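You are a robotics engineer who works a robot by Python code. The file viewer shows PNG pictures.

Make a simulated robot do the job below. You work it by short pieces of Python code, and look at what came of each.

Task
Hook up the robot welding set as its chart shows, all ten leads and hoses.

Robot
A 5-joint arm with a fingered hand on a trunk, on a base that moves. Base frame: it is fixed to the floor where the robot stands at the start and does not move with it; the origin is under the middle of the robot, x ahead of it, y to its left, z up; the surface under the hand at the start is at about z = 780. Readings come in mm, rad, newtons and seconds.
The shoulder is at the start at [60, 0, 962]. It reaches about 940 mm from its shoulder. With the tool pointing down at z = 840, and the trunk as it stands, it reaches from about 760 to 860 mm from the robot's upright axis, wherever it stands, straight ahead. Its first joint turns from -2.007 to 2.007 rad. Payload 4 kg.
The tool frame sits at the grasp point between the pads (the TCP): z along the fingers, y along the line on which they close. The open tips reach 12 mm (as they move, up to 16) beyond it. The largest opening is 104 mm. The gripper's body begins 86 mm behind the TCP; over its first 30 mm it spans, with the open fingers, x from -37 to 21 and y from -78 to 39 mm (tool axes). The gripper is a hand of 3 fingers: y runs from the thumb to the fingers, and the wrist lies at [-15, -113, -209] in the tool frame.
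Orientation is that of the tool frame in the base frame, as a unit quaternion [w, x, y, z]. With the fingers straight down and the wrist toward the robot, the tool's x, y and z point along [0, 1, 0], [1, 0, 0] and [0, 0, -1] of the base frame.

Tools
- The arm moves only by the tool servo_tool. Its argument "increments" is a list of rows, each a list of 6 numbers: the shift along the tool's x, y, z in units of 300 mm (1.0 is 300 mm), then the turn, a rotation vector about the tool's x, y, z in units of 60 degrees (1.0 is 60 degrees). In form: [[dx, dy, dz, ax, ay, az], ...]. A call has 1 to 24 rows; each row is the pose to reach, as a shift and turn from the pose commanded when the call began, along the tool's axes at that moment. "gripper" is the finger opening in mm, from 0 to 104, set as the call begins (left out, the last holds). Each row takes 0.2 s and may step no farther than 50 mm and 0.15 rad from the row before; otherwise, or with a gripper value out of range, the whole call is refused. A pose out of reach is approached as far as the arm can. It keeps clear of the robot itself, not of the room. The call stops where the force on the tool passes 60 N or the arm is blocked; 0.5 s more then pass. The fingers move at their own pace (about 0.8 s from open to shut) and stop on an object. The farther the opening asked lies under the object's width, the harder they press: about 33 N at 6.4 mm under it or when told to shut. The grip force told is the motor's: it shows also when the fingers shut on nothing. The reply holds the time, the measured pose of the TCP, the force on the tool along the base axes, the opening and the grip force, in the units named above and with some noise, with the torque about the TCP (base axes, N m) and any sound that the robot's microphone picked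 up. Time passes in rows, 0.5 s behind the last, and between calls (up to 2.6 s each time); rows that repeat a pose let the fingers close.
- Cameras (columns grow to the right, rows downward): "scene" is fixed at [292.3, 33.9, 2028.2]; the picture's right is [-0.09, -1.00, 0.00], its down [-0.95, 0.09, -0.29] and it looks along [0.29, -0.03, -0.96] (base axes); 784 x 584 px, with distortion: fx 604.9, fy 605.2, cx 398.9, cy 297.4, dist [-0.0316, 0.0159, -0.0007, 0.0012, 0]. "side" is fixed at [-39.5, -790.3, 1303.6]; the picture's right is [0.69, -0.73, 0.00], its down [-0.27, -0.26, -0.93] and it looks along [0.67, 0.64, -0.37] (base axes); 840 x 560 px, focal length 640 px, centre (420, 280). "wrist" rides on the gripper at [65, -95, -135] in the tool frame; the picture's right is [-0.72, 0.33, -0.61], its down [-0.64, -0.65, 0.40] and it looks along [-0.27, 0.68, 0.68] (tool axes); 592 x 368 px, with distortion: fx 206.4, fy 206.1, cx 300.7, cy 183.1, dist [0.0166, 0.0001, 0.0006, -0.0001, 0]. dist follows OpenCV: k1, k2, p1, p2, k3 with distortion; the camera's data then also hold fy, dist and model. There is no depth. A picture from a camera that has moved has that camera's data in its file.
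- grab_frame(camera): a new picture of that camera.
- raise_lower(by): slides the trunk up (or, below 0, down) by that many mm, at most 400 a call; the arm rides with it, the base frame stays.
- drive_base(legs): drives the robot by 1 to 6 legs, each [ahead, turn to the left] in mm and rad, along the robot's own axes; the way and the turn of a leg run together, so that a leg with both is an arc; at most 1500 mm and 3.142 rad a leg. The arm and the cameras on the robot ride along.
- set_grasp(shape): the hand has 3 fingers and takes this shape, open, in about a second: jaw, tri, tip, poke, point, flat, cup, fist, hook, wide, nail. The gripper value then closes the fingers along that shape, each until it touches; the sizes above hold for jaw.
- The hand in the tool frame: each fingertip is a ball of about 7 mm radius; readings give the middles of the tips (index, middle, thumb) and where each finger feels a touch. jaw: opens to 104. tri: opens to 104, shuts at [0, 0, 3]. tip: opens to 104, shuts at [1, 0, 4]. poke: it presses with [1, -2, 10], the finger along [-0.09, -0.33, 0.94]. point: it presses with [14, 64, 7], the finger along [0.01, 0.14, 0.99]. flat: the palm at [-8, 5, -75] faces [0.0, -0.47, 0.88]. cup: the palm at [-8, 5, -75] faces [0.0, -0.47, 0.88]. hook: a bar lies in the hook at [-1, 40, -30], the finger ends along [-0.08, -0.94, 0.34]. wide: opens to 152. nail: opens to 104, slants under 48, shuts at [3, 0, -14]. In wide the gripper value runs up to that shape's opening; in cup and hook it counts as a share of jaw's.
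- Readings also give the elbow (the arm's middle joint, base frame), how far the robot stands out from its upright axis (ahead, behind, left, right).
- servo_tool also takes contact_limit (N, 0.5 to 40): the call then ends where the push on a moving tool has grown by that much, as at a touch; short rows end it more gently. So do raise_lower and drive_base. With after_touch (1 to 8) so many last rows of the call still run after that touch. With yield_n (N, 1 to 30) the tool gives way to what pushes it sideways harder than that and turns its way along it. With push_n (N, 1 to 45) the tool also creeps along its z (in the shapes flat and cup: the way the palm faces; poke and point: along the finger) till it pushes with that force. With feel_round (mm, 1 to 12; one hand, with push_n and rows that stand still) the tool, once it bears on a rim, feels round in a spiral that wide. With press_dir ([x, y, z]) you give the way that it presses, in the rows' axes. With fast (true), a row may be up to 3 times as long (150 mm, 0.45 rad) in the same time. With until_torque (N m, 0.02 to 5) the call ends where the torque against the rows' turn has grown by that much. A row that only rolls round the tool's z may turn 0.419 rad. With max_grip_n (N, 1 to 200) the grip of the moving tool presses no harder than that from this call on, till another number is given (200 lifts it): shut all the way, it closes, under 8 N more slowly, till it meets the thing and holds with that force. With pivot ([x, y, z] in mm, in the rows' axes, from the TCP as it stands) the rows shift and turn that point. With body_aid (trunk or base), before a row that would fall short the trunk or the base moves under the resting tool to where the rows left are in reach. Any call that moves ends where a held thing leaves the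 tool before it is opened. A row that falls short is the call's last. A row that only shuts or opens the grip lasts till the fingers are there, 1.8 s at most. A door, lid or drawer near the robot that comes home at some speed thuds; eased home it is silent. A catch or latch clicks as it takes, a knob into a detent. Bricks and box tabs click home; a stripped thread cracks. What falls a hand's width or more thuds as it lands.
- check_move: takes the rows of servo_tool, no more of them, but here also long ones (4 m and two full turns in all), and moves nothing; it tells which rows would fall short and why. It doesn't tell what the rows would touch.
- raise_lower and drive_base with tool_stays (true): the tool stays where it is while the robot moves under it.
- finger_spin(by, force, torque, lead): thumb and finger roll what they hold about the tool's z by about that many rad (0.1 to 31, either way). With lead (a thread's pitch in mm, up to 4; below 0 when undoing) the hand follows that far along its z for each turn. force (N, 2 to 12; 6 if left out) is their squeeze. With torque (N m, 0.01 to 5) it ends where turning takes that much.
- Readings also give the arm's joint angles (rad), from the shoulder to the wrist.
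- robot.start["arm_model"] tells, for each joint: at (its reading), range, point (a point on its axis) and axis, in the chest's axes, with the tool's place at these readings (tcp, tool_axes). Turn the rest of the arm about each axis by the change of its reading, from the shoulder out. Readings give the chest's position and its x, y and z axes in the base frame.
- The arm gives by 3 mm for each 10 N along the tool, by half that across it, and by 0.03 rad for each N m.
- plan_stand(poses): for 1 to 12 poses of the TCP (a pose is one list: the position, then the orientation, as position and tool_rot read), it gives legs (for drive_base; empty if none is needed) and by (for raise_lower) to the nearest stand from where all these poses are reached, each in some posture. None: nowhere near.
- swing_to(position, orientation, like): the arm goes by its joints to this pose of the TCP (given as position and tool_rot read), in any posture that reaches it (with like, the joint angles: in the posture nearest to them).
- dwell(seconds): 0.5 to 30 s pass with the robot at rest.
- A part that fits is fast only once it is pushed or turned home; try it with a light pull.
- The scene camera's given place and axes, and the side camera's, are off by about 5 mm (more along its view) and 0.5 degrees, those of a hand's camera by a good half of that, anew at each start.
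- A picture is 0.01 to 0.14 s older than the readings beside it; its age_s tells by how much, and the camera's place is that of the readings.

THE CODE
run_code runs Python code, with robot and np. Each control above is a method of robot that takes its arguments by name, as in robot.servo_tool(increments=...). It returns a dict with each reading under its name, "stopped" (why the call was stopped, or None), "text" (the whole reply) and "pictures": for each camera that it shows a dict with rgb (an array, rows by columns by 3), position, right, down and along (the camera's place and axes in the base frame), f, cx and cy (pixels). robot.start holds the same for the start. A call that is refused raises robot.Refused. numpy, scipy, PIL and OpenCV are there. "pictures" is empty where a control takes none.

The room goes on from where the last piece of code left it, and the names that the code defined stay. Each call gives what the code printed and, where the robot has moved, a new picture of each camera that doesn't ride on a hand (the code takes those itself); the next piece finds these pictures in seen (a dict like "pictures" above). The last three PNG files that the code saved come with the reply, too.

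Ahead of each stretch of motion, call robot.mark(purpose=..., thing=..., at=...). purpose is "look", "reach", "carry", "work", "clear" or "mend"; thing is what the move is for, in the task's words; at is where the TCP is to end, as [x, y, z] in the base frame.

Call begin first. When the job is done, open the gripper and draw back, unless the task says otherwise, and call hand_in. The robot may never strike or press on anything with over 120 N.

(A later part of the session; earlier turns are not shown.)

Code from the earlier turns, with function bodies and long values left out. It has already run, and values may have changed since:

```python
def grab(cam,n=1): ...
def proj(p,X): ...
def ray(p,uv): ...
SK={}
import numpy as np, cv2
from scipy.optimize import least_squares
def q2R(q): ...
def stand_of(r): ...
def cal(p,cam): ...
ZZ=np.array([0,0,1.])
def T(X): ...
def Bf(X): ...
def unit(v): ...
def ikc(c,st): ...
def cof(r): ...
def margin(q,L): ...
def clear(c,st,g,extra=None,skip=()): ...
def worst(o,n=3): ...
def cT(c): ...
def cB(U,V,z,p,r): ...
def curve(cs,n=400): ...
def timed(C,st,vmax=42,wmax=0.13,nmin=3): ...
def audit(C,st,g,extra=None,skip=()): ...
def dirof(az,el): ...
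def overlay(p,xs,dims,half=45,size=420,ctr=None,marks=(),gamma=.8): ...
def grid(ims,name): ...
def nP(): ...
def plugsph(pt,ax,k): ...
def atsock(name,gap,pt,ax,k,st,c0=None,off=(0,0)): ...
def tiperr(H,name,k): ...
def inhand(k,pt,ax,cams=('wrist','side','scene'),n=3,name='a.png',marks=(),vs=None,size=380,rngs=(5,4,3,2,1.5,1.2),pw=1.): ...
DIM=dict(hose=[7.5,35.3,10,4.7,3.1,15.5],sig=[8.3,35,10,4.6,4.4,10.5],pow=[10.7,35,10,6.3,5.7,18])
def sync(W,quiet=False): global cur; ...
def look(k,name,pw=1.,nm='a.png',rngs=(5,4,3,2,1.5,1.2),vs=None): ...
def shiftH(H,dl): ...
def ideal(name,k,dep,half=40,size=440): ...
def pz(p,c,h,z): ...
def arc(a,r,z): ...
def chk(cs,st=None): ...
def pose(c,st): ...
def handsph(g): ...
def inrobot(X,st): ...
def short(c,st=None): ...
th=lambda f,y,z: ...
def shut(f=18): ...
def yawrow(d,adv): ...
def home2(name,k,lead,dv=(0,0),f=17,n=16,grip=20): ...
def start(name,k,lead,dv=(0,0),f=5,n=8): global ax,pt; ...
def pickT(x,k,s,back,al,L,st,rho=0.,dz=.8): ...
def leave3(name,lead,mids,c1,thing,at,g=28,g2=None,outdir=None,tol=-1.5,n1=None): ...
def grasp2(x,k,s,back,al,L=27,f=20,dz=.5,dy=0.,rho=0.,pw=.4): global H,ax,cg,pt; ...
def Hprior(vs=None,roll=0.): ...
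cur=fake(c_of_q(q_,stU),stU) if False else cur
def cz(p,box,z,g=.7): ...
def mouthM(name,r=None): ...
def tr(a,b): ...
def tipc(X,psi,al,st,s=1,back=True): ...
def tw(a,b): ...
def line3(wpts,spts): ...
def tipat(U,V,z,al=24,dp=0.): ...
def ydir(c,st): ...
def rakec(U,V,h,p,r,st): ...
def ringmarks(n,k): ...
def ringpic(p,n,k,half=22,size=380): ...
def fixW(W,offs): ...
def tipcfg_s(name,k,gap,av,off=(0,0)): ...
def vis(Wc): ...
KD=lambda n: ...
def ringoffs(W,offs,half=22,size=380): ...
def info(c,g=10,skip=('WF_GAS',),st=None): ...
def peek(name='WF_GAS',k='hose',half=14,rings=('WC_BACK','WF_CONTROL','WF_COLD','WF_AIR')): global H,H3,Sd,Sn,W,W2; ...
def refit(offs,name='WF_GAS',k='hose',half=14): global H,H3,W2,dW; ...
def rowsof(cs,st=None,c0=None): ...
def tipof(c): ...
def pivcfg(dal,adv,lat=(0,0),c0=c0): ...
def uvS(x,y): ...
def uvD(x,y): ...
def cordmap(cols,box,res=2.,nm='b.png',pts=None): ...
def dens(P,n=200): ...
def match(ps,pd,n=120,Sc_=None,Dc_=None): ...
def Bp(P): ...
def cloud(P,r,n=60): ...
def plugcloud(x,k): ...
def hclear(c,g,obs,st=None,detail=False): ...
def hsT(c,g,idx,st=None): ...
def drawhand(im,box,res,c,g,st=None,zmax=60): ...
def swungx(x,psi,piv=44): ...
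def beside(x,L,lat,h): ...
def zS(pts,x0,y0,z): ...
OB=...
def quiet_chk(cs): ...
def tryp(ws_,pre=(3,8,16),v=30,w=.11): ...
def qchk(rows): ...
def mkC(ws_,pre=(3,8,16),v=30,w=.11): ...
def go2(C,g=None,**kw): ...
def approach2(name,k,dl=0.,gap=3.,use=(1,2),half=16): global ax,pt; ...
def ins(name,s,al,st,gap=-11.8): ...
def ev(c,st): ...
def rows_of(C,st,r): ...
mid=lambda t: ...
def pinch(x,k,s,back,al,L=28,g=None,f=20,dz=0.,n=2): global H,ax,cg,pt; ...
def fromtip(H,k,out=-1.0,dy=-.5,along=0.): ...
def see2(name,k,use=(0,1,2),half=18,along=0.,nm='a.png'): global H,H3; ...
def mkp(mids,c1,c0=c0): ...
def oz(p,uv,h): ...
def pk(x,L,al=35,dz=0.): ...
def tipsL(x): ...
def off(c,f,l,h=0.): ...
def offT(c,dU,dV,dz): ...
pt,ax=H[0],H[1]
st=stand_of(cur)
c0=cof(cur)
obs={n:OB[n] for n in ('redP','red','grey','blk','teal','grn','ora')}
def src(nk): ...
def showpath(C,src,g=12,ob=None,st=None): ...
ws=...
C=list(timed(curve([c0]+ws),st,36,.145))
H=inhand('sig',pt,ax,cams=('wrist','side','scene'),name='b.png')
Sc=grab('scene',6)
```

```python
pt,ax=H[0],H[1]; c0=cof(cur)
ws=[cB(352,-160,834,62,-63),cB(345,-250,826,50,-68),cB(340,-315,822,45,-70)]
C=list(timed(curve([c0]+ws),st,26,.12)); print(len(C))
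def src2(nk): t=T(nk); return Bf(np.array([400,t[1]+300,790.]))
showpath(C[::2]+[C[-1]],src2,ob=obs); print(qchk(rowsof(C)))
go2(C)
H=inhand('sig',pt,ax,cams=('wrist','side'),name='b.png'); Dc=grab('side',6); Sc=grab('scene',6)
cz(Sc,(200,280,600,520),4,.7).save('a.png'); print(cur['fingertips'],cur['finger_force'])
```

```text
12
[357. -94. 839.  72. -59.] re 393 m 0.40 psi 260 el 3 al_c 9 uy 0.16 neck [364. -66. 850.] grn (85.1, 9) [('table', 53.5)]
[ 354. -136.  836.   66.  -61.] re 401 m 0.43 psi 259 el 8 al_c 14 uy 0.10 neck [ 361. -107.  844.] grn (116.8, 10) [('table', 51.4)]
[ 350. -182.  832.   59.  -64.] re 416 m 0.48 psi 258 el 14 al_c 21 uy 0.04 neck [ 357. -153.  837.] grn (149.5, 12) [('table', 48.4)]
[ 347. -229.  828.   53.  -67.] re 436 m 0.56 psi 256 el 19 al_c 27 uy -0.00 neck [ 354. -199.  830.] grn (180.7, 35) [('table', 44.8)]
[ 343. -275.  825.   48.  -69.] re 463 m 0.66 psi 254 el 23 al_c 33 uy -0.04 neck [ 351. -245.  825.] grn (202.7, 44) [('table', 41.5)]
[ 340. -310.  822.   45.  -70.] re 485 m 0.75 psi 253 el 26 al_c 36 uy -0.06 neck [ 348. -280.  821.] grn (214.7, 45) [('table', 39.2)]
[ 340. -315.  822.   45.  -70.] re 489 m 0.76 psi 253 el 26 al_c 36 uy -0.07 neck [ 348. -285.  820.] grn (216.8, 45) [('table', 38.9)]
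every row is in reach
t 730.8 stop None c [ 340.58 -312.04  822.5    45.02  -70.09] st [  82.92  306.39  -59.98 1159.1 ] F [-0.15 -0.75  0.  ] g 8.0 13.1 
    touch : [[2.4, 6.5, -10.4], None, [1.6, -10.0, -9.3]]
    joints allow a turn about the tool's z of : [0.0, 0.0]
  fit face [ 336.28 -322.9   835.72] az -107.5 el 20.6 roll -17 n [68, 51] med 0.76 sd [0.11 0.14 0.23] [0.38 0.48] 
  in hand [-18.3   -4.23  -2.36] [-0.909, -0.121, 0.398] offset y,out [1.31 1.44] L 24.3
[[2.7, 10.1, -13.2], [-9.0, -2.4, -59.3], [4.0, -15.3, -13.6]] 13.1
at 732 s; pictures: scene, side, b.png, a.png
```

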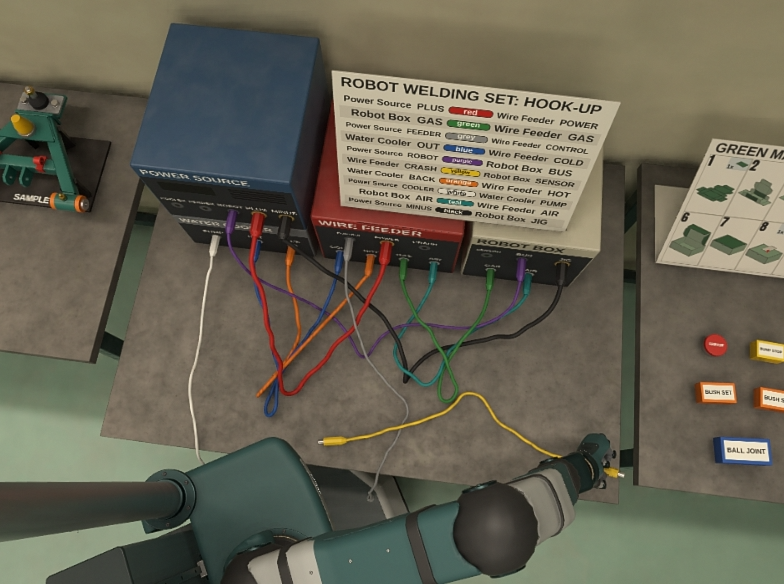

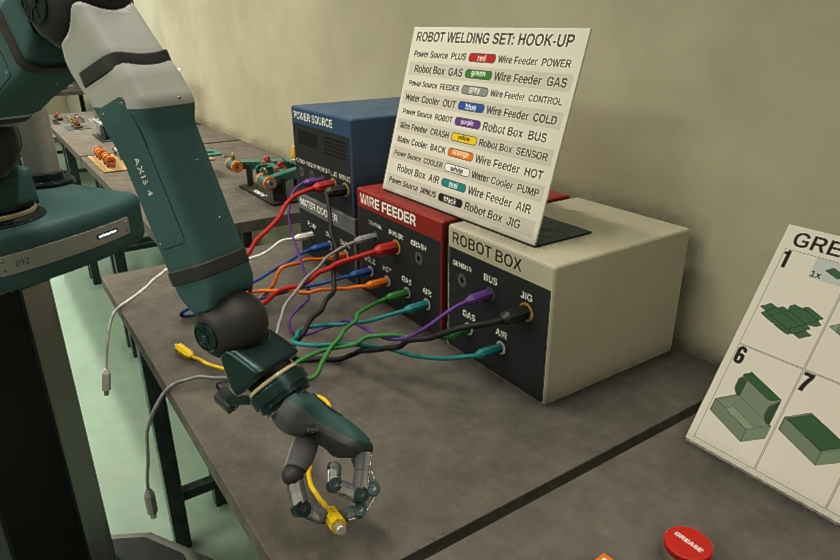

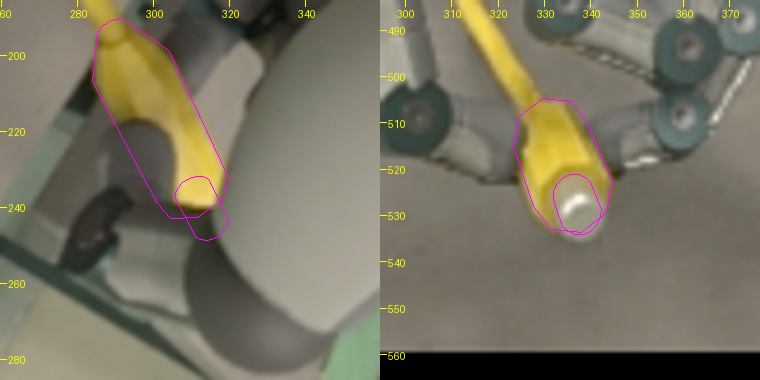

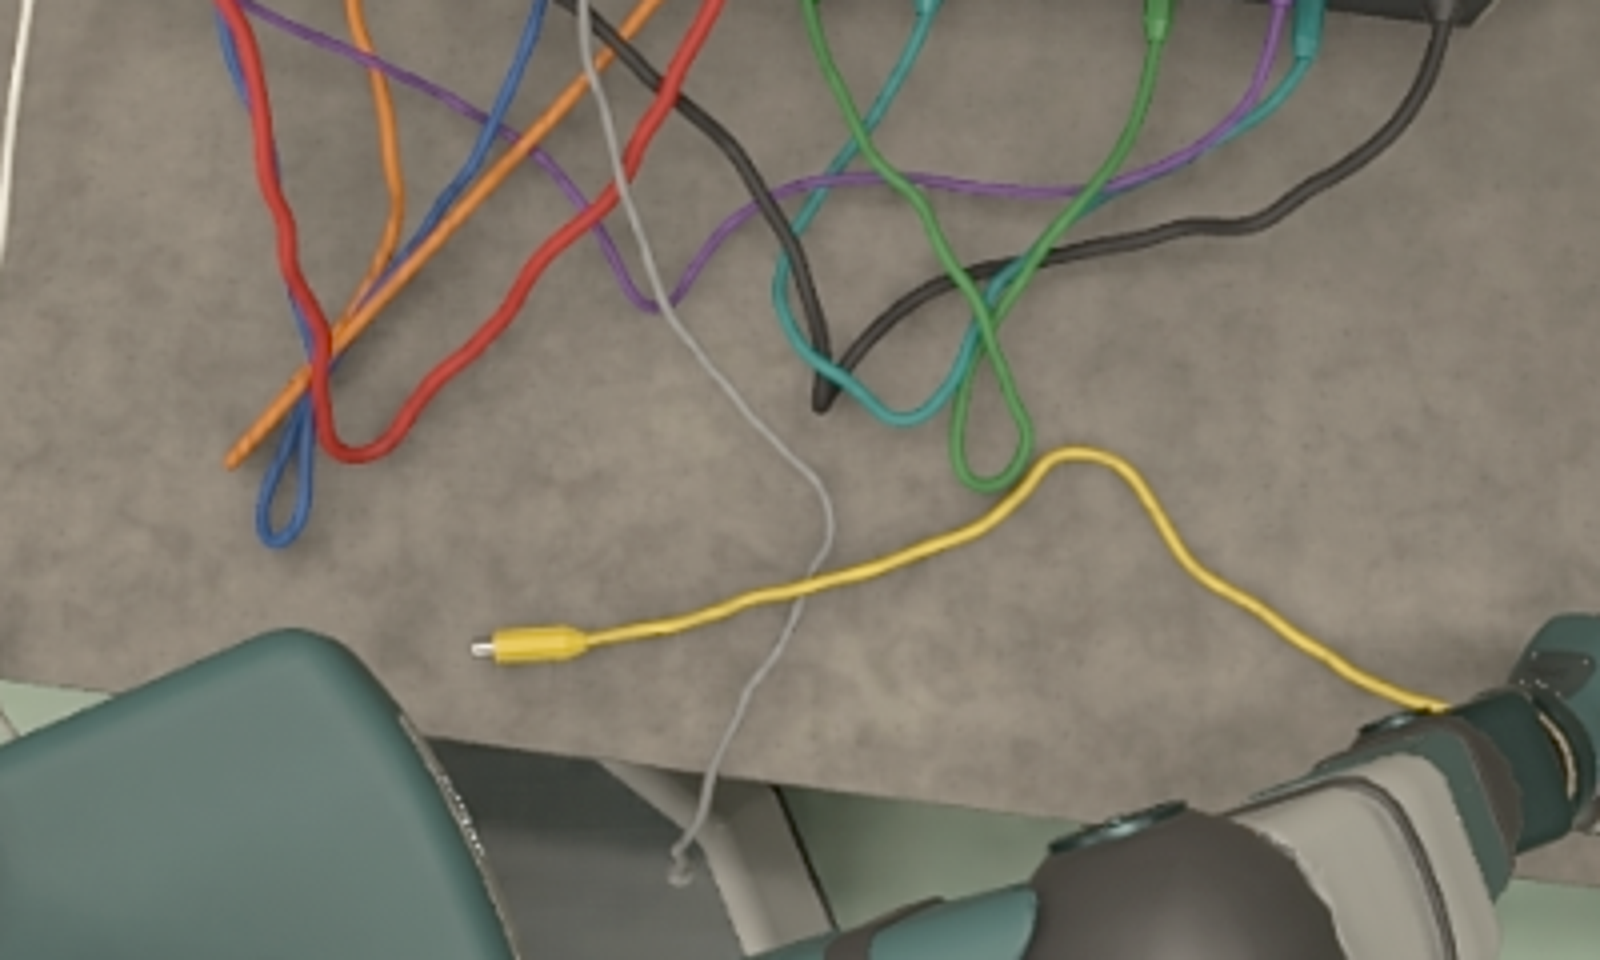

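```python
pt,ax=H[0],H[1]; st=stand_of(cur); c0=cof(cur); k='sig'; sock='RB_SENSOR'
t_=np.array(cur['fingertips']); print((t_[0]+t_[2])/2, pt, ax)
c_ref=ins(sock,-1,25,st)
cse=atsock(sock,-DIM[k][5],pt,ax,k,st,c0=c_ref); cpre=atsock(sock,16,pt,ax,k,st,c0=c_ref)
print(info(cse,10,(sock,)),info(cse,26,(sock,)),info(cpre,10,(sock,)))
cp2=atsock(sock,60,pt,ax,k,st,c0=c_ref); cp2[2]+=22; cp2[3]-=.08
ws=[cB(385,-280,920,40,-78),cB(505,-200,990,40,-98),cB(590,-105,970,46,-122),cp2,cpre]
C=list(timed(curve([c0]+ws),st,34,.13)); print(len(C))
apex=Bf(np.array([480,-75,790.]))
showpath(C,apex,ob={n:OB[n] for n in ('blk','teal','grn','pur')}); print([round(np.linalg.norm(c[:3]-apex)) for c in C])
print(qchk(rowsof(C))); w,m=audit(C,st,10,extra=plugsph(pt,ax,k)); print(worst(w,4),m)
```

```text
[  3.35  -2.6  -13.4 ] [-18.3   -4.23  -2.36] [-0.91 -0.12  0.4 ]
(array([ 705.4,  -35.9,  907.8,   74.6, -133.8]), 're 584 m 0.67', [('RB', 9.3), ('WF', 15.1), ('RB_BUS', 42.0)]) (array([ 705.4,  -35.9,  907.8,   74.6, -133.8]), 're 584 m 0.67', [('RB', 9.3), ('WF', 15.1), ('RB_BUS', 40.5)]) (array([ 677.6,  -35.8,  907.8,   74.5, -134.9]), 're 558 m 0.65', [('RB', 37.1), ('WF', 40.5), ('RB_BUS', 42.3)])
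20
[ 346. -308.  834.   44.  -71.] re 480 m 0.72 psi 254 el 21 al_c 38 uy 0.34 neck [ 354. -278.  832.] grn (216.3, 45) [('table', 50.4)]
[ 357. -300.  856.   43.  -73.] re 468 m 0.68 psi 257 el 23 al_c 34 uy 0.37 neck [ 364. -270.  853.] grn (218.8, 44) [('table', 71.7)]
[ 373. -289.  883.   42.  -76.] re 454 m 0.63 psi 261 el 25 al_c 29 uy 0.42 neck [ 378. -258.  879.] grn (222.2, 44) [('table', 97.0)]
[ 391. -277.  907.   41.  -79.] re 443 m 0.58 psi 266 el 28 al_c 24 uy 0.46 neck [ 393. -246.  902.] grn (226.7, 44) [('table', 120.2)]
[ 411. -263.  929.   40.  -82.] re 434 m 0.55 psi 272 el 30 al_c 19 uy 0.49 neck [ 411. -232.  923.] blk (215.7, 35) [('table', 140.5)]
[ 434. -248.  948.   40.  -86.] re 428 m 0.53 psi 278 el 31 al_c 13 uy 0.51 neck [ 430. -217.  940.] blk (204.3, 35) [('table', 157.1)]
[ 458. -231.  962.   40.  -90.] re 425 m 0.52 psi 285 el 33 al_c 9 uy 0.52 neck [ 451. -202.  954.] blk (192.3, 12) [('RB_JIG', 155.6)]
[ 483. -213.  973.   40.  -95.] re 424 m 0.51 psi 294 el 34 al_c 4 uy 0.52 neck [ 473. -184.  965.] blk (178.7, 11) [('RB_JIG', 138.4)]
[ 506. -194.  980.   41. -100.] re 423 m 0.51 psi 302 el 34 al_c 1 uy 0.52 neck [ 492. -167.  971.] blk (163.9, 9) [('RB_JIG', 122.8)]
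[ 527. -174.  982.   42. -105.] re 423 m 0.51 psi 311 el 34 al_c -2 uy 0.52 neck [ 510. -149.  973.] blk (148.4, 9) [('RB_BUS', 112.1)]
[ 546. -154.  980.   43. -110.] re 424 m 0.51 psi 320 el 33 al_c -4 uy 0.52 neck [ 526. -131.  971.] blk (132.8, 9) [('RB_BUS', 92.4)]
[ 564. -134.  976.   45. -115.] re 426 m 0.52 psi 328 el 31 al_c -6 uy 0.51 neck [ 541. -114.  967.] blk (118.2, 9) [('RB_BUS', 76.0)]
[ 580. -115.  970.   47. -119.] re 431 m 0.54 psi 335 el 28 al_c -8 uy 0.51 neck [555. -97. 963.] blk (106.6, 9) [('RB_BUS', 65.9)]
[ 594.  -96.  963.   51. -124.] re 440 m 0.57 psi 342 el 24 al_c -11 uy 0.50 neck [567. -81. 958.] blk (98.4, 9) [('RB_BUS', 63.1)]
[ 606.  -79.  954.   55. -128.] re 452 m 0.62 psi 347 el 19 al_c -14 uy 0.49 neck [578. -66. 952.] blk (92.9, 6) [('RB_BUS', 62.0)]
[ 617.  -63.  945.   60. -131.] re 469 m 0.68 psi 352 el 14 al_c -17 uy 0.48 neck [587. -53. 946.] blk (87.6, 6) [('RB_BUS', 62.5)]
[ 632.  -49.  934.   66. -134.] re 493 m 0.67 psi 356 el 8 al_c -18 uy 0.46 neck [602. -41. 938.] blk (86.2, 6) [('RB_BUS', 57.6)]
[ 655.  -39.  920.   71. -135.] re 526 m 0.64 psi 359 el 3 al_c -16 uy 0.42 neck [625. -32. 927.] blk (91.2, 6) [('RB_BUS', 48.5)]
[ 671.  -36.  911.   74. -135.] re 549 m 0.64 psi 360 el 1 al_c -14 uy 0.39 neck [641. -30. 919.] teal (97.8, 9) [('RB', 43.8)]
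[ 678.  -36.  908.   74. -135.] re 558 m 0.65 psi 360 el -0 al_c -13 uy 0.38 neck [648. -30. 916.] grn (100.2, 9) [('RB', 37.1)]
[273, 265, 256, 249, 244, 238, 233, 229, 225, 221, 216, 212, 209, 208, 207, 207, 211, 221, 229, 233]
every row is in reach
[('RB', 15.9), ('WF', 40.5), ('RB_BUS', 42.3), ('table', 47.1)] 0.5115224753139724
at 733 s; pictures: scene, side
```

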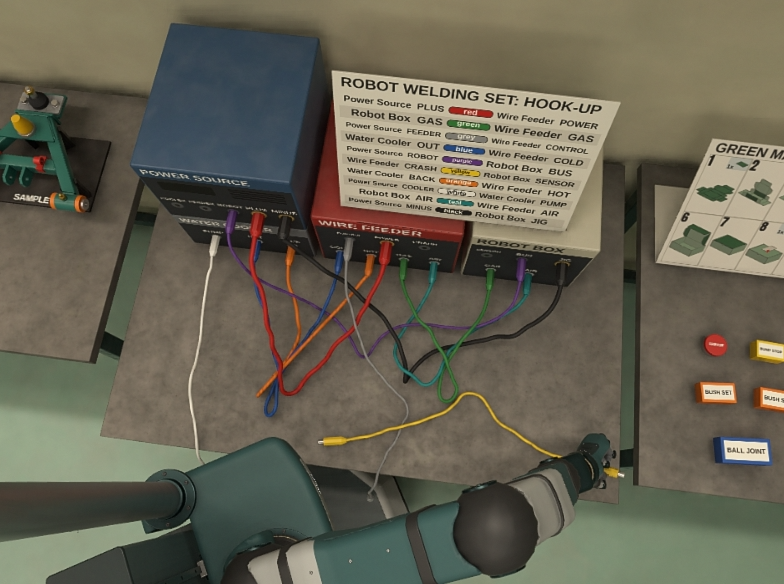

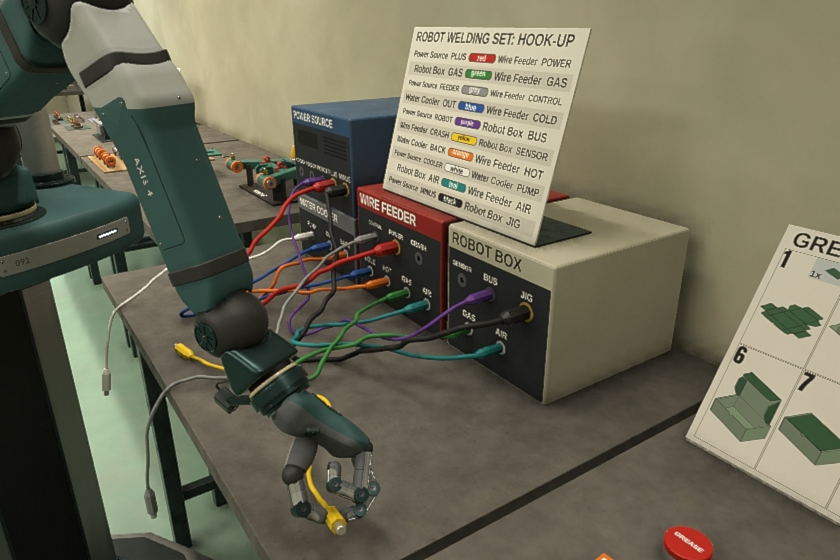

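```python
Scc=cal(Sc,'scene')
for nm,uv in (('apex',(470,393.5)),('y2 face',(324,441.5)),('y2 neck',(346.5,440))): print(nm,oz(Scc,uv,5))
cp2=atsock(sock,42,pt,ax,k,st,c0=c_ref); cp2[2]+=35; cp2[3]-=.1
ws=[cB(385,-298,935,40,-78),cB(515,-225,1025,38,-98),cB(615,-115,1005,48,-122),cp2,cpre]
C=list(timed(curve([c0]+ws),st,36,.13)); print(len(C),[round(np.linalg.norm(c[:3]-apex)) for c in C])
print(qchk(rowsof(C))); w,m=audit(C,st,10,extra=plugsph(pt,ax,k)); print(worst(w,4),m)
assert min(w.values())>10 and m>.2
robot.mark(purpose='carry',thing='yellow plug to Robot Box SENSOR',at=cpre[:3].tolist())
go2(C)
H3=H=look(k,sock,pw=.4); print(cur['fingertips'],cur['finger_force'])
```

```text
apex [462.9 -35.9 785.6]
y2 face [329.8 249.9 785.6]
y2 neck [338.3 204.9 785.6]
20 [275, 271, 269, 268, 268, 268, 268, 268, 266, 264, 260, 255, 252, 248, 244, 238, 234, 232, 233, 233]
every row is in reach
[('RB', 15.9), ('WF', 40.5), ('RB_BUS', 42.3), ('table', 48.6)] 0.5820154344200852
t 737.5 stop None c [ 678.78  -38.16  907.6    74.34 -134.81] st [  82.99  306.51  -59.98 1159.1 ] F [-0.22  0.57 -0.7 ] g 7.6 13.6 
    touch : [[1.7, 6.8, -10.2], None, [0.6, -8.9, -10.2]]
    joints allow a turn about the tool's z of : [0.0, 0.0]
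  no rings
  fit face [690.69 -29.66 913.65] az 5.5 el -4.9 roll -61 n [74, 46, 7] med 0.98 sd [0.27 0.11 0.27] [0.28 0.64] 
  in hand [-15.57  -2.08  -5.16] [-0.923, 0.013, 0.385] offset y,out [-0.46  0.84] L 19.7
  tip-socket [-19.22   1.95  -3.3 ] ang [ 5.75 -4.93]
[[2.7, 10.1, -13.2], [-8.0, -1.9, -59.8], [1.9, -13.8, -13.8]] 13.6
at 738 s; pictures: scene, side, a.png
```

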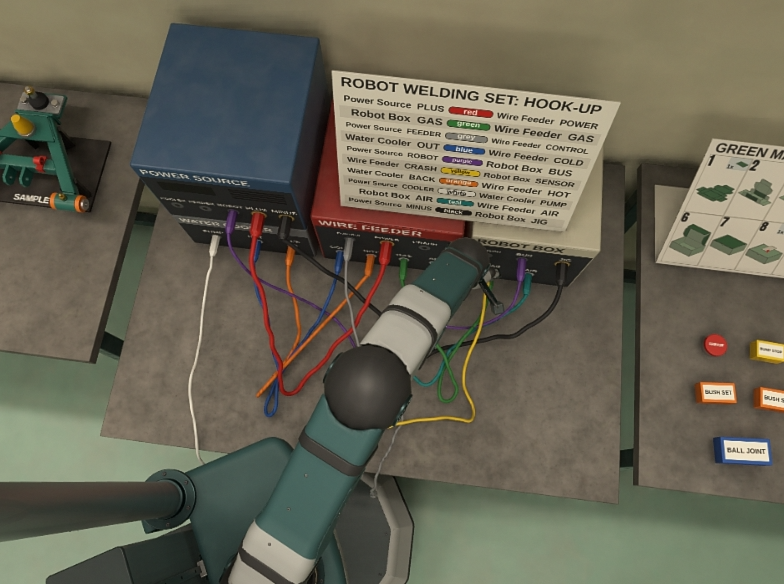

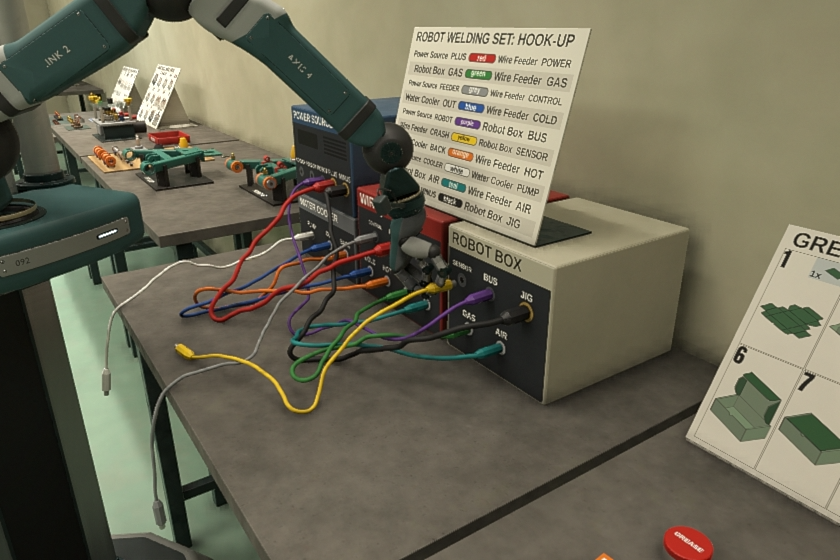

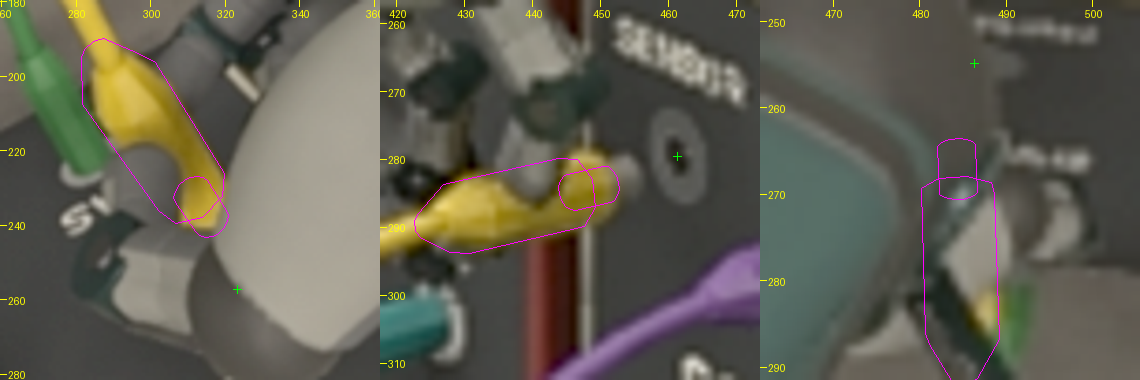

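```python
vs=H3[3]; Hp=Hprior(vs=vs,roll=H3[2][5]); tiperr(Hp,sock,k)
def ovl(Hs,half=30,size=520,nm='a.png',ctr=None,cams=(0,1)):
    vv=[cal(p,c) for p,c in Hs[0][3]]; ctr=Hs[0][2][:3]-dirof(*Hs[0][2][3:5])*12 if ctr is None else ctr
    grid([[overlay(vv[i],[h[2]] if h else [],[DIM[k]] if h else [],half=half,size=size,ctr=ctr,marks=[SK[sock]],gamma=.7) for h in list(Hs)+[None]] for i in cams],nm)
pt0,ax0=pt.copy(),ax.copy()
pt=pt0+ax0*2.5
H4=look(k,sock,pw=1.,vs=vs,nm=None,rngs=(2,1.5,1.2,1.2))
pt,ax=pt0,ax0
ovl([Hp,H4])
```

```text
tip-socket [-15.26  -1.51  -1.99] ang [-0.21  0.09]
  fit face [693.1  -29.81 914.1 ] az 4.4 el -3.1 roll -64 n [69, 47, 8] med 0.90 sd [0.21 0.12 0.29] [0.25 0.58] 
  in hand [-17.8   -2.79  -4.4 ] [-0.925, -0.023, 0.379] offset y,out [-0.39  0.81] L 22.1
  tip-socket [-16.76   1.58  -2.48] ang [ 4.58 -3.14]
at 738 s; pictures: a.png
```

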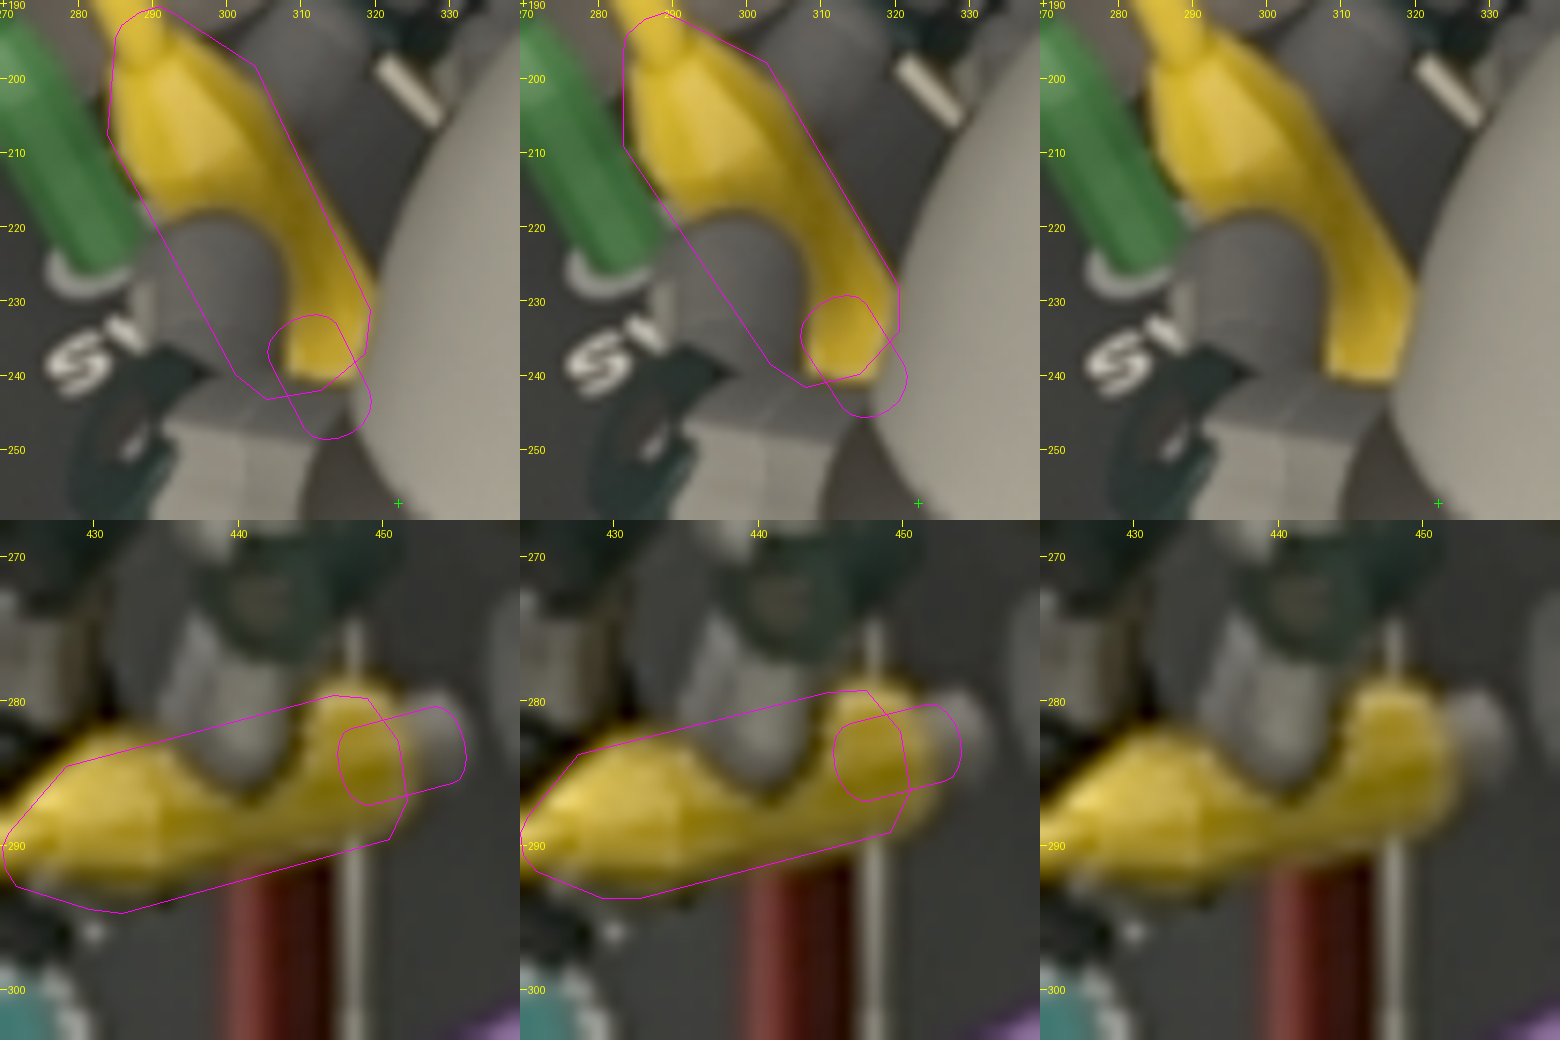

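```python
def manfit(vs,obs,k,m=None,pri=(23.,-4.,25.,0.,0.),sg=(8,6,4,1.2,.8),s=-1):
    """obs: (view index, kind, uv[, weight]); kind: 'neck','tip','face' centres or 'edge' (silhouette point of the body)"""
    vv=[cal(p,c) for p,c in vs]; R=q2R(cur['tool_rot']); P=np.array(cur['position']); t_=np.array(cur['fingertips']); m=(t_[0]+t_[2])/2
    def pose_(p):
        al,yw=np.radians(p[:2]); a=np.array([s*np.cos(al)*np.cos(yw),np.sin(yw),np.sin(al)*np.cos(yw)]); o=unit(np.array([0,0,1.])-a*a[2])
        return m+o*p[3]+np.array([0,p[4],0])+a*p[2],a
    def res(p):
        f,a=pose_(p[:5]); F=P+R@f+0; A=R@a; r=[]
        for o in obs:
            v=vv[o[0]]; w=o[3] if len(o)>3 else 1.; dF=p[5:8] if o[0]>0 else 0
            if o[1]=='edge':
                d=np.ravel(ray(v,o[2])[-1]) if isinstance(ray(v,o[2]),tuple) else np.ravel(ray(v,o[2])); n=unit(np.cross(d,A)); dist=abs((F+dF-np.array(v['position']))@n)
                sc=v['f']/np.linalg.norm(F-np.array(v['position'])); r.append((dist-DIM[k][0]*.98)*sc*w/.5)
            else:
                X=F+dF+A*{'neck':-(DIM[k][1]+DIM[k][2]),'tip':DIM[k][5],'face':0}[o[1]]; r+=list((np.ravel(proj(v,X))-o[2])*w/.5)
        return np.r_[r,(p[:5]-pri)/np.array(sg),p[5:8]/.8]
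    o=least_squares(res,np.r_[pri,0,0,0]); f,a=pose_(o.x[:5]); d=R@a
    sd=np.sqrt(np.diag(np.linalg.inv(o.jac.T@o.jac)))
    print('al,yaw,L,out,dy',o.x[:5].round(1),'sd',sd[:5].round(1),'hand off',T(o.x[5:8]).round(1),'res',(o.fun[:-8]*.5).round(1))
    return (f,a,np.r_[P+R@f+o.x[5:8],np.arctan2(d[1],d[0]),np.arcsin(d[2]),H[2][5]],vs)
print(ray(cal(*vs[0]),(300,200)))
obsv=[(0,'neck',(288.3,196.3)),(0,'edge',(303.5,202.3)),(0,'edge',(319,227.5)),(0,'edge',(284.5,209.5)),(0,'edge',(289,217)),
      (1,'tip',(454.0,282.7)),(1,'neck',(425,289.8),.5),(1,'edge',(431.5,282.4)),(1,'edge',(447,279)),(1,'edge',(433,293.2)),(1,'edge',(448,289.8))]
Hm=manfit(vs,obsv,k); tiperr(Hm,sock,k); ovl([Hp,Hm])
```

```text
(array([ 556.5 , -158.8 , 1055.15]), array([ 0.5 , -0.03, -0.86]))
al,yaw,L,out,dy [22.7 -1.2 24.2  1.  -0.6] sd [0.8 1.  0.6 0.5 0.5] hand off [ 0.1 -0.   0.1] res [-0.   0.1 -0.3  0.3 -0.   0.3 -0.3  0.   0.5 -0.1  0.6  0.3  0.2  0.6]
  tip-socket [-14.53   1.36  -2.69] ang [ 4.4  -3.52]
at 738 s; pictures: a.png
```

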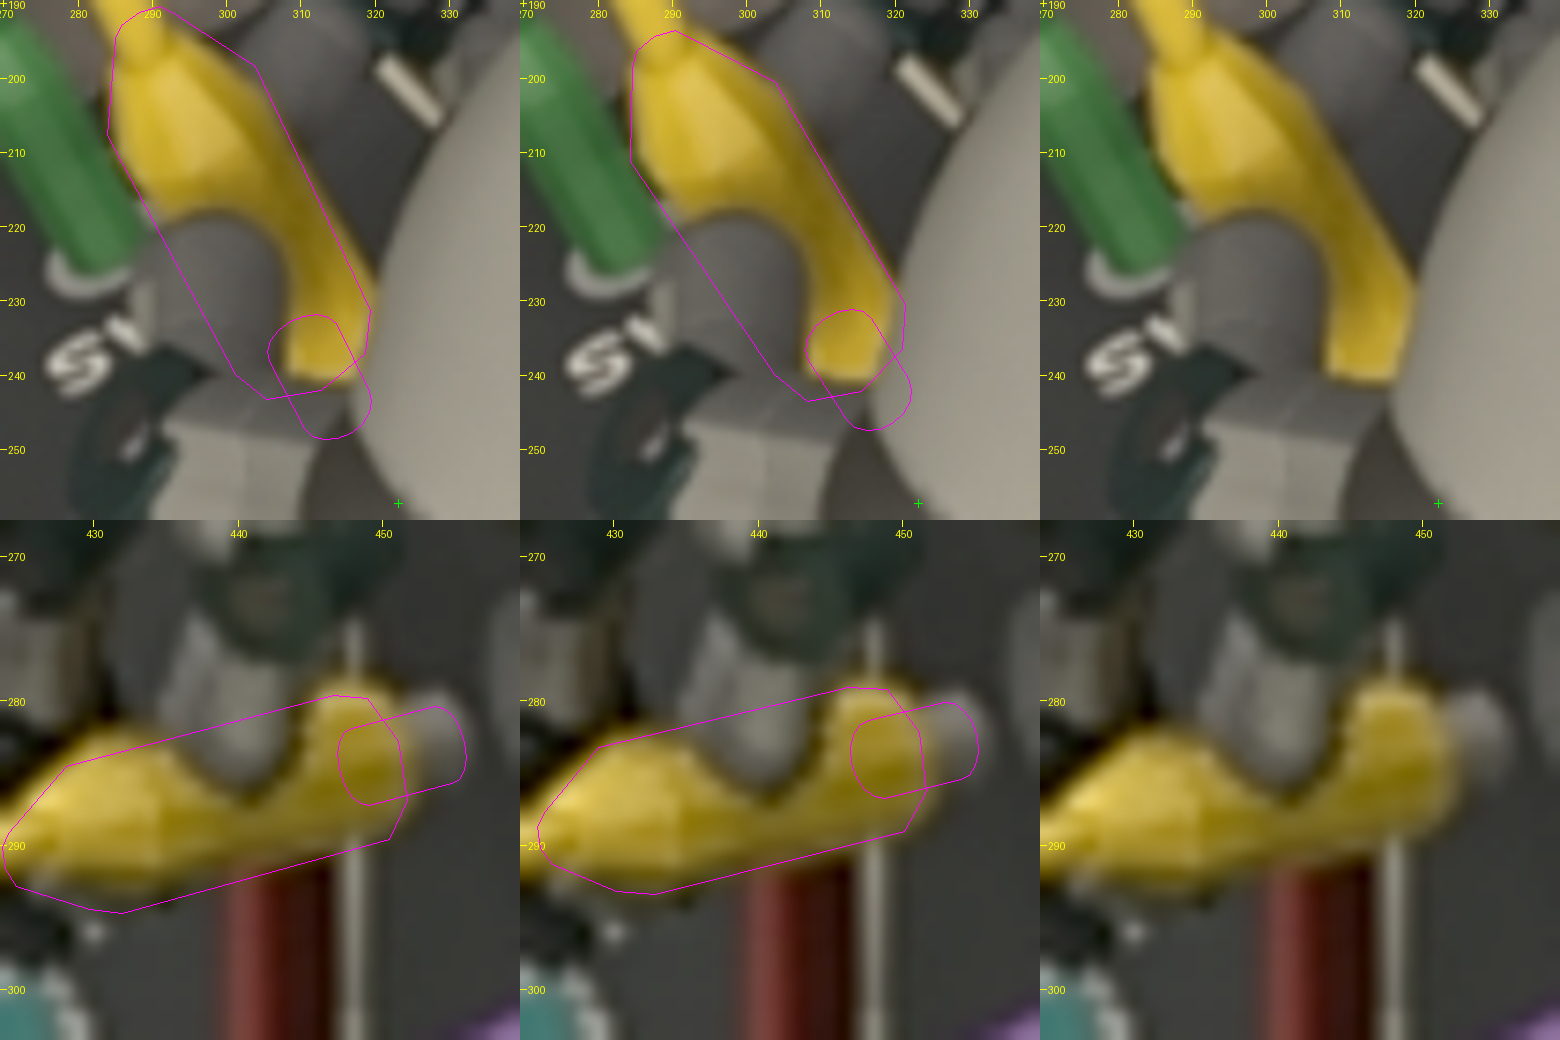

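```python
H=shiftH(Hm,dirof(*Hm[2][3:5])*.7+ZZ*.3)
def approach3(name,k,gap=3.):
    global pt,ax
    pt,ax=H[0],H[1]; sync(H[3][0][0],True); st=stand_of(cur); c0=cof(cur)
    cp=atsock(name,gap,pt,ax,k,st,c0=c0); print(info(cp,12,(name,)),info(atsock(name,-DIM[k][5],pt,ax,k,st,c0=c0),12,(name,)))
    n=max(3,int(np.ceil(np.linalg.norm(cp[3:]-c0[3:])/.06)))
    ts=[(1-np.cos(np.pi*(i+1)/n))/2 for i in range(n)]
    go2([c0+(cp-c0)*t for t in ts])
    Hn=Hprior(roll=H[2][5]); tiperr(Hn,name,k); return Hn
H=approach3(sock,k); ovl([H],half=24,size=620,ctr=SK[sock]-nP()*22)
```

```text
(array([ 689.2,  -36.5,  906.5,   71.2, -129.5]), 're 559 m 0.74', [('RB', 21.7), ('WF', 27.0), ('RB_BUS', 41.0)]) (array([ 704. ,  -36.5,  906.5,   71.3, -129. ]), 're 573 m 0.75', [('RB', 6.9), ('WF', 12.8), ('RB_BUS', 40.9)])
t 738.5 stop None c [ 688.15  -37.99  906.3    71.27 -129.64] st [  83.11  306.43  -59.98 1159.1 ] F [1.12 0.04 0.7 ] g 7.7 13.6 
    touch : [[1.1, 7.1, -10.1], None, [-0.4, -9.3, -9.6]]
    joints allow a turn about the tool's z of : [0.0, 0.0]
  no rings
  tip-socket [-3.49 -1.05 -0.1 ] ang [-0.03 -0.02]
at 739 s; pictures: scene, side, a.png
```

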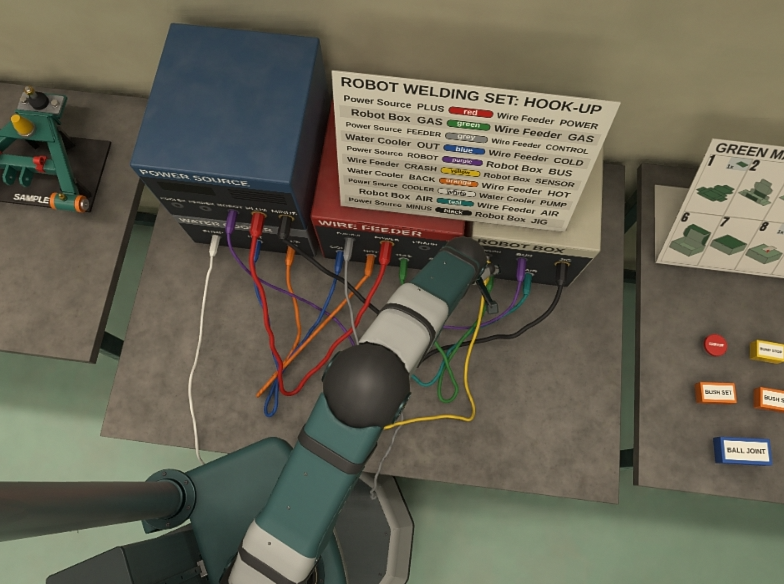

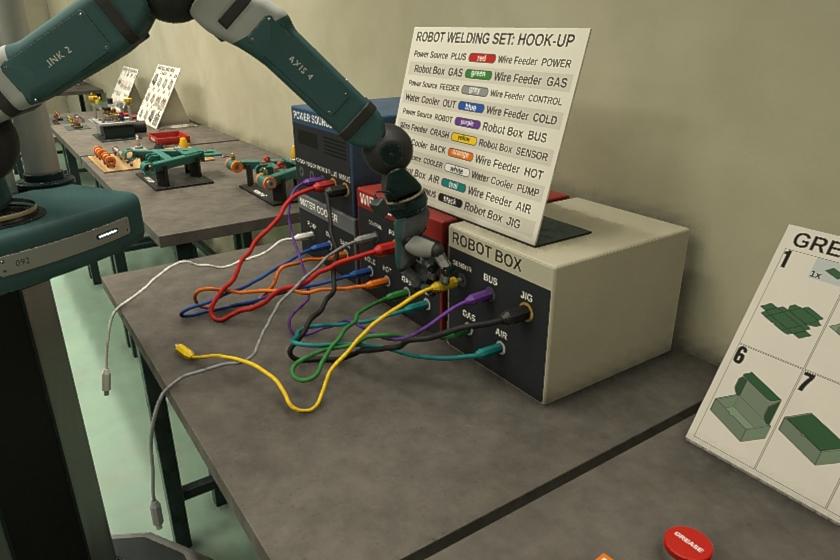

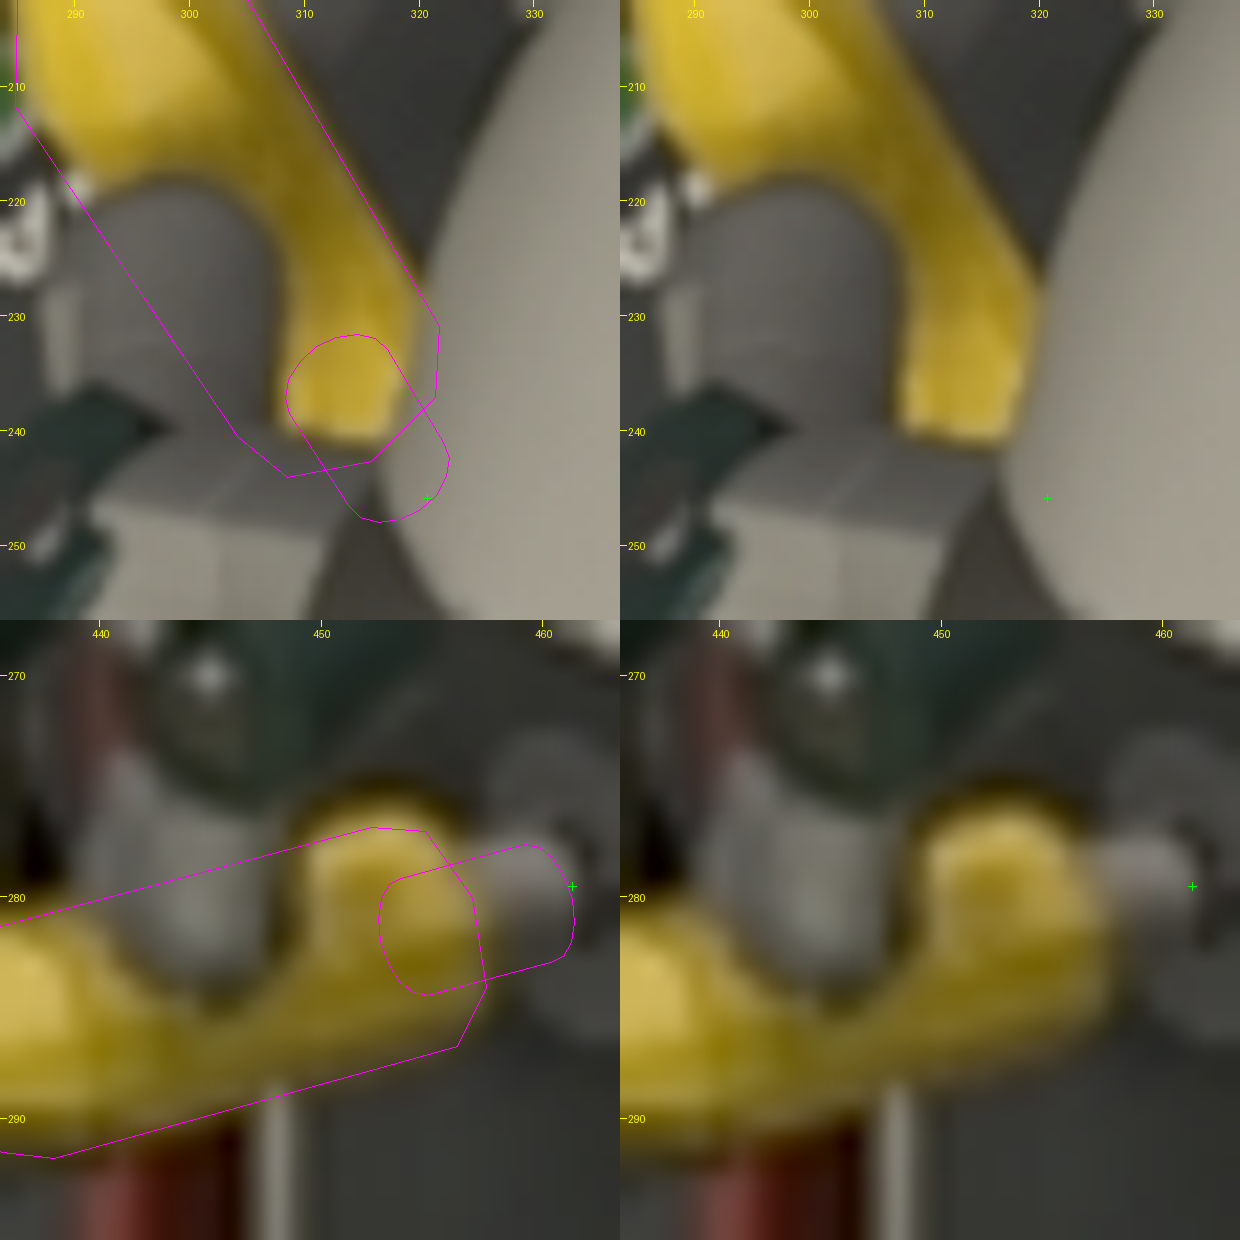

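```python
e=start(sock,k,'yellow',dv=(.8,-.4),f=5)
print(mouthM(sock)); ideal(sock,k,e[0])
```

```text
t 739.6 stop None c [ 688.6   -37.69  907.1    71.27 -129.59] st [  83.02  306.41  -59.98 1159.1 ] F [ 0.49  0.1  -0.1 ] g 7.7 13.6 
    touch : [[0.9, 7.6, -9.5], None, [0.4, -9.0, -10.1]]
    joints allow a turn about the tool's z of : [0.0, 0.0]
t 741.7 stop None c [ 696.04  -36.61  906.5    71.4  -129.11] st [  82.65  306.23  -59.98 1159.1 ] F [-3.42 -1.24 -1.6 ] g 7.0 29.8 
    touch : [[1.9, 6.2, -8.9], None, [0.6, -9.5, -10.3]]
    joints allow a turn about the tool's z of : [0.0, 0.0]
from [-3.49 -1.05 -0.1 ] to [ 4.59 -0.82 -1.95] F -3.4
(array([-3.42, -1.24, -1.6 ]), array([-0.  , -0.  , -0.02]))
  no rings
at 742 s; pictures: scene, side, a.png
```

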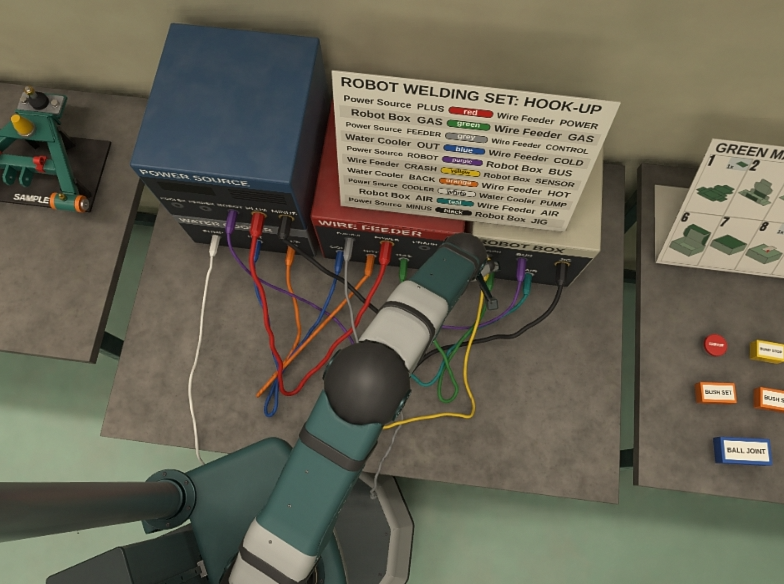

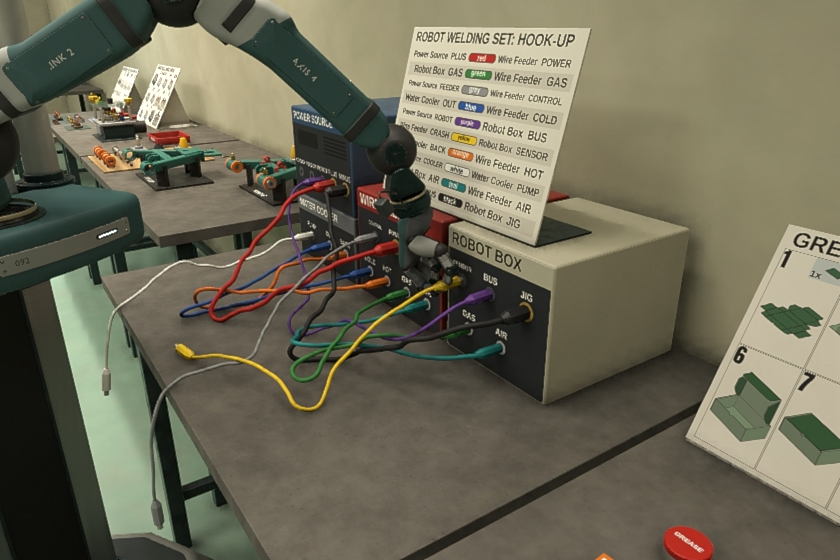

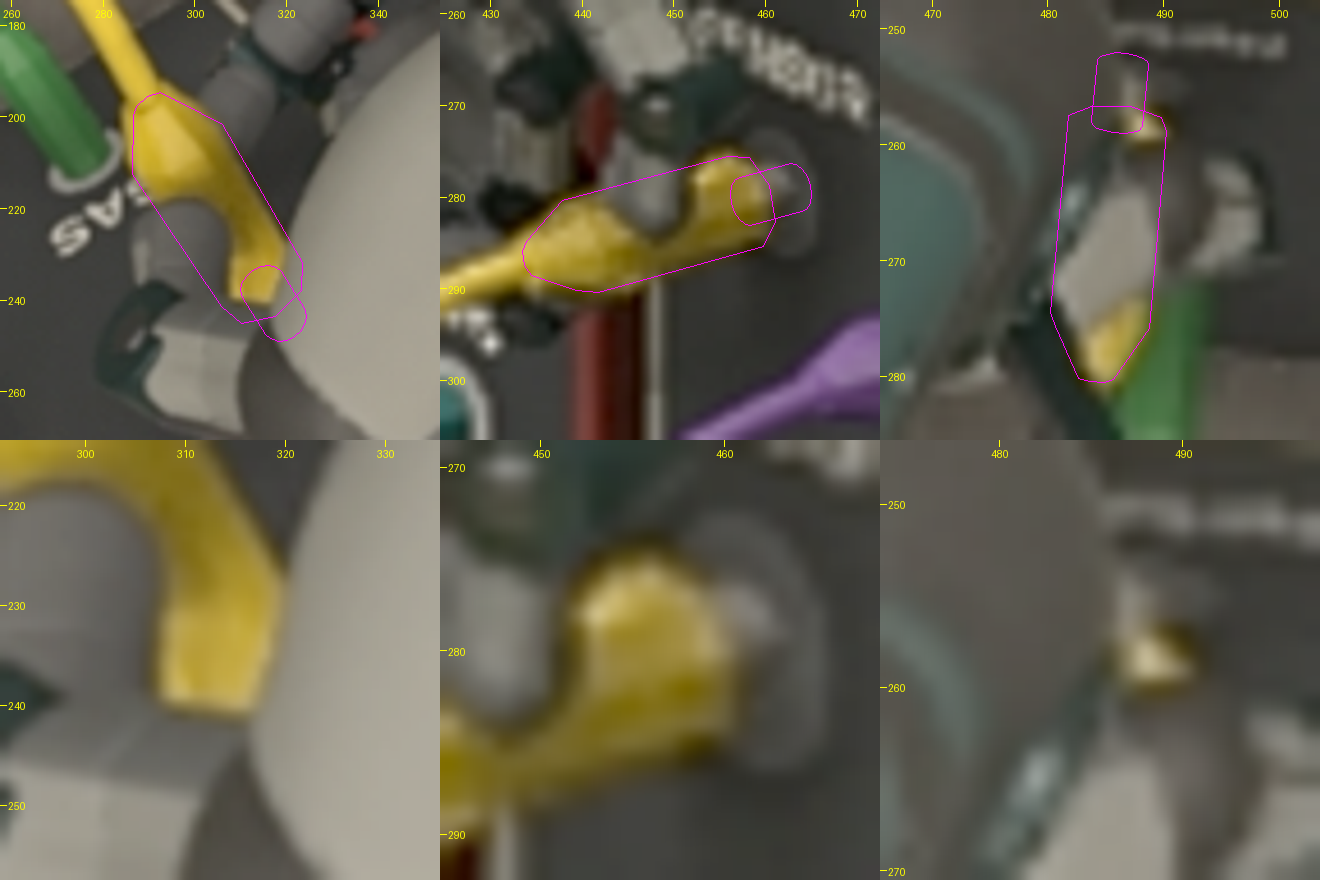

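```python
ok=home2(sock,k,'yellow',dv=(0,0),f=19,n=13,grip=30); print(ok,cur.get('heard'),mouthM(sock)); ideal(sock,k,11.8)
```

```text
t 744.5 stop None c [ 706.7   -37.19  906.1    71.79 -129.4 ] st [  82.13  305.3   -59.98 1158.3 ] F [-18.12  -4.19  -2.2 ] g 7.0 30.2 
    mean force : [-14.96, 0.44, -2.41]
    touch : [[1.9, 5.8, -10.7], None, [2.6, -9.1, -14.2]]
    joints allow a turn about the tool's z of : [0.0, 0.0]
    heard : snap
depth [14.55 -0.44 -0.64] [[3.5, 10.1, -13.3], [-9.0, -2.2, -59.5], [4.6, -14.3, -14.8]]
True snap (array([-18.12,  -4.19,  -2.2 ]), array([0.03, 0.11, 0.12]))
  no rings
at 745 s; pictures: scene, side, a.png
```

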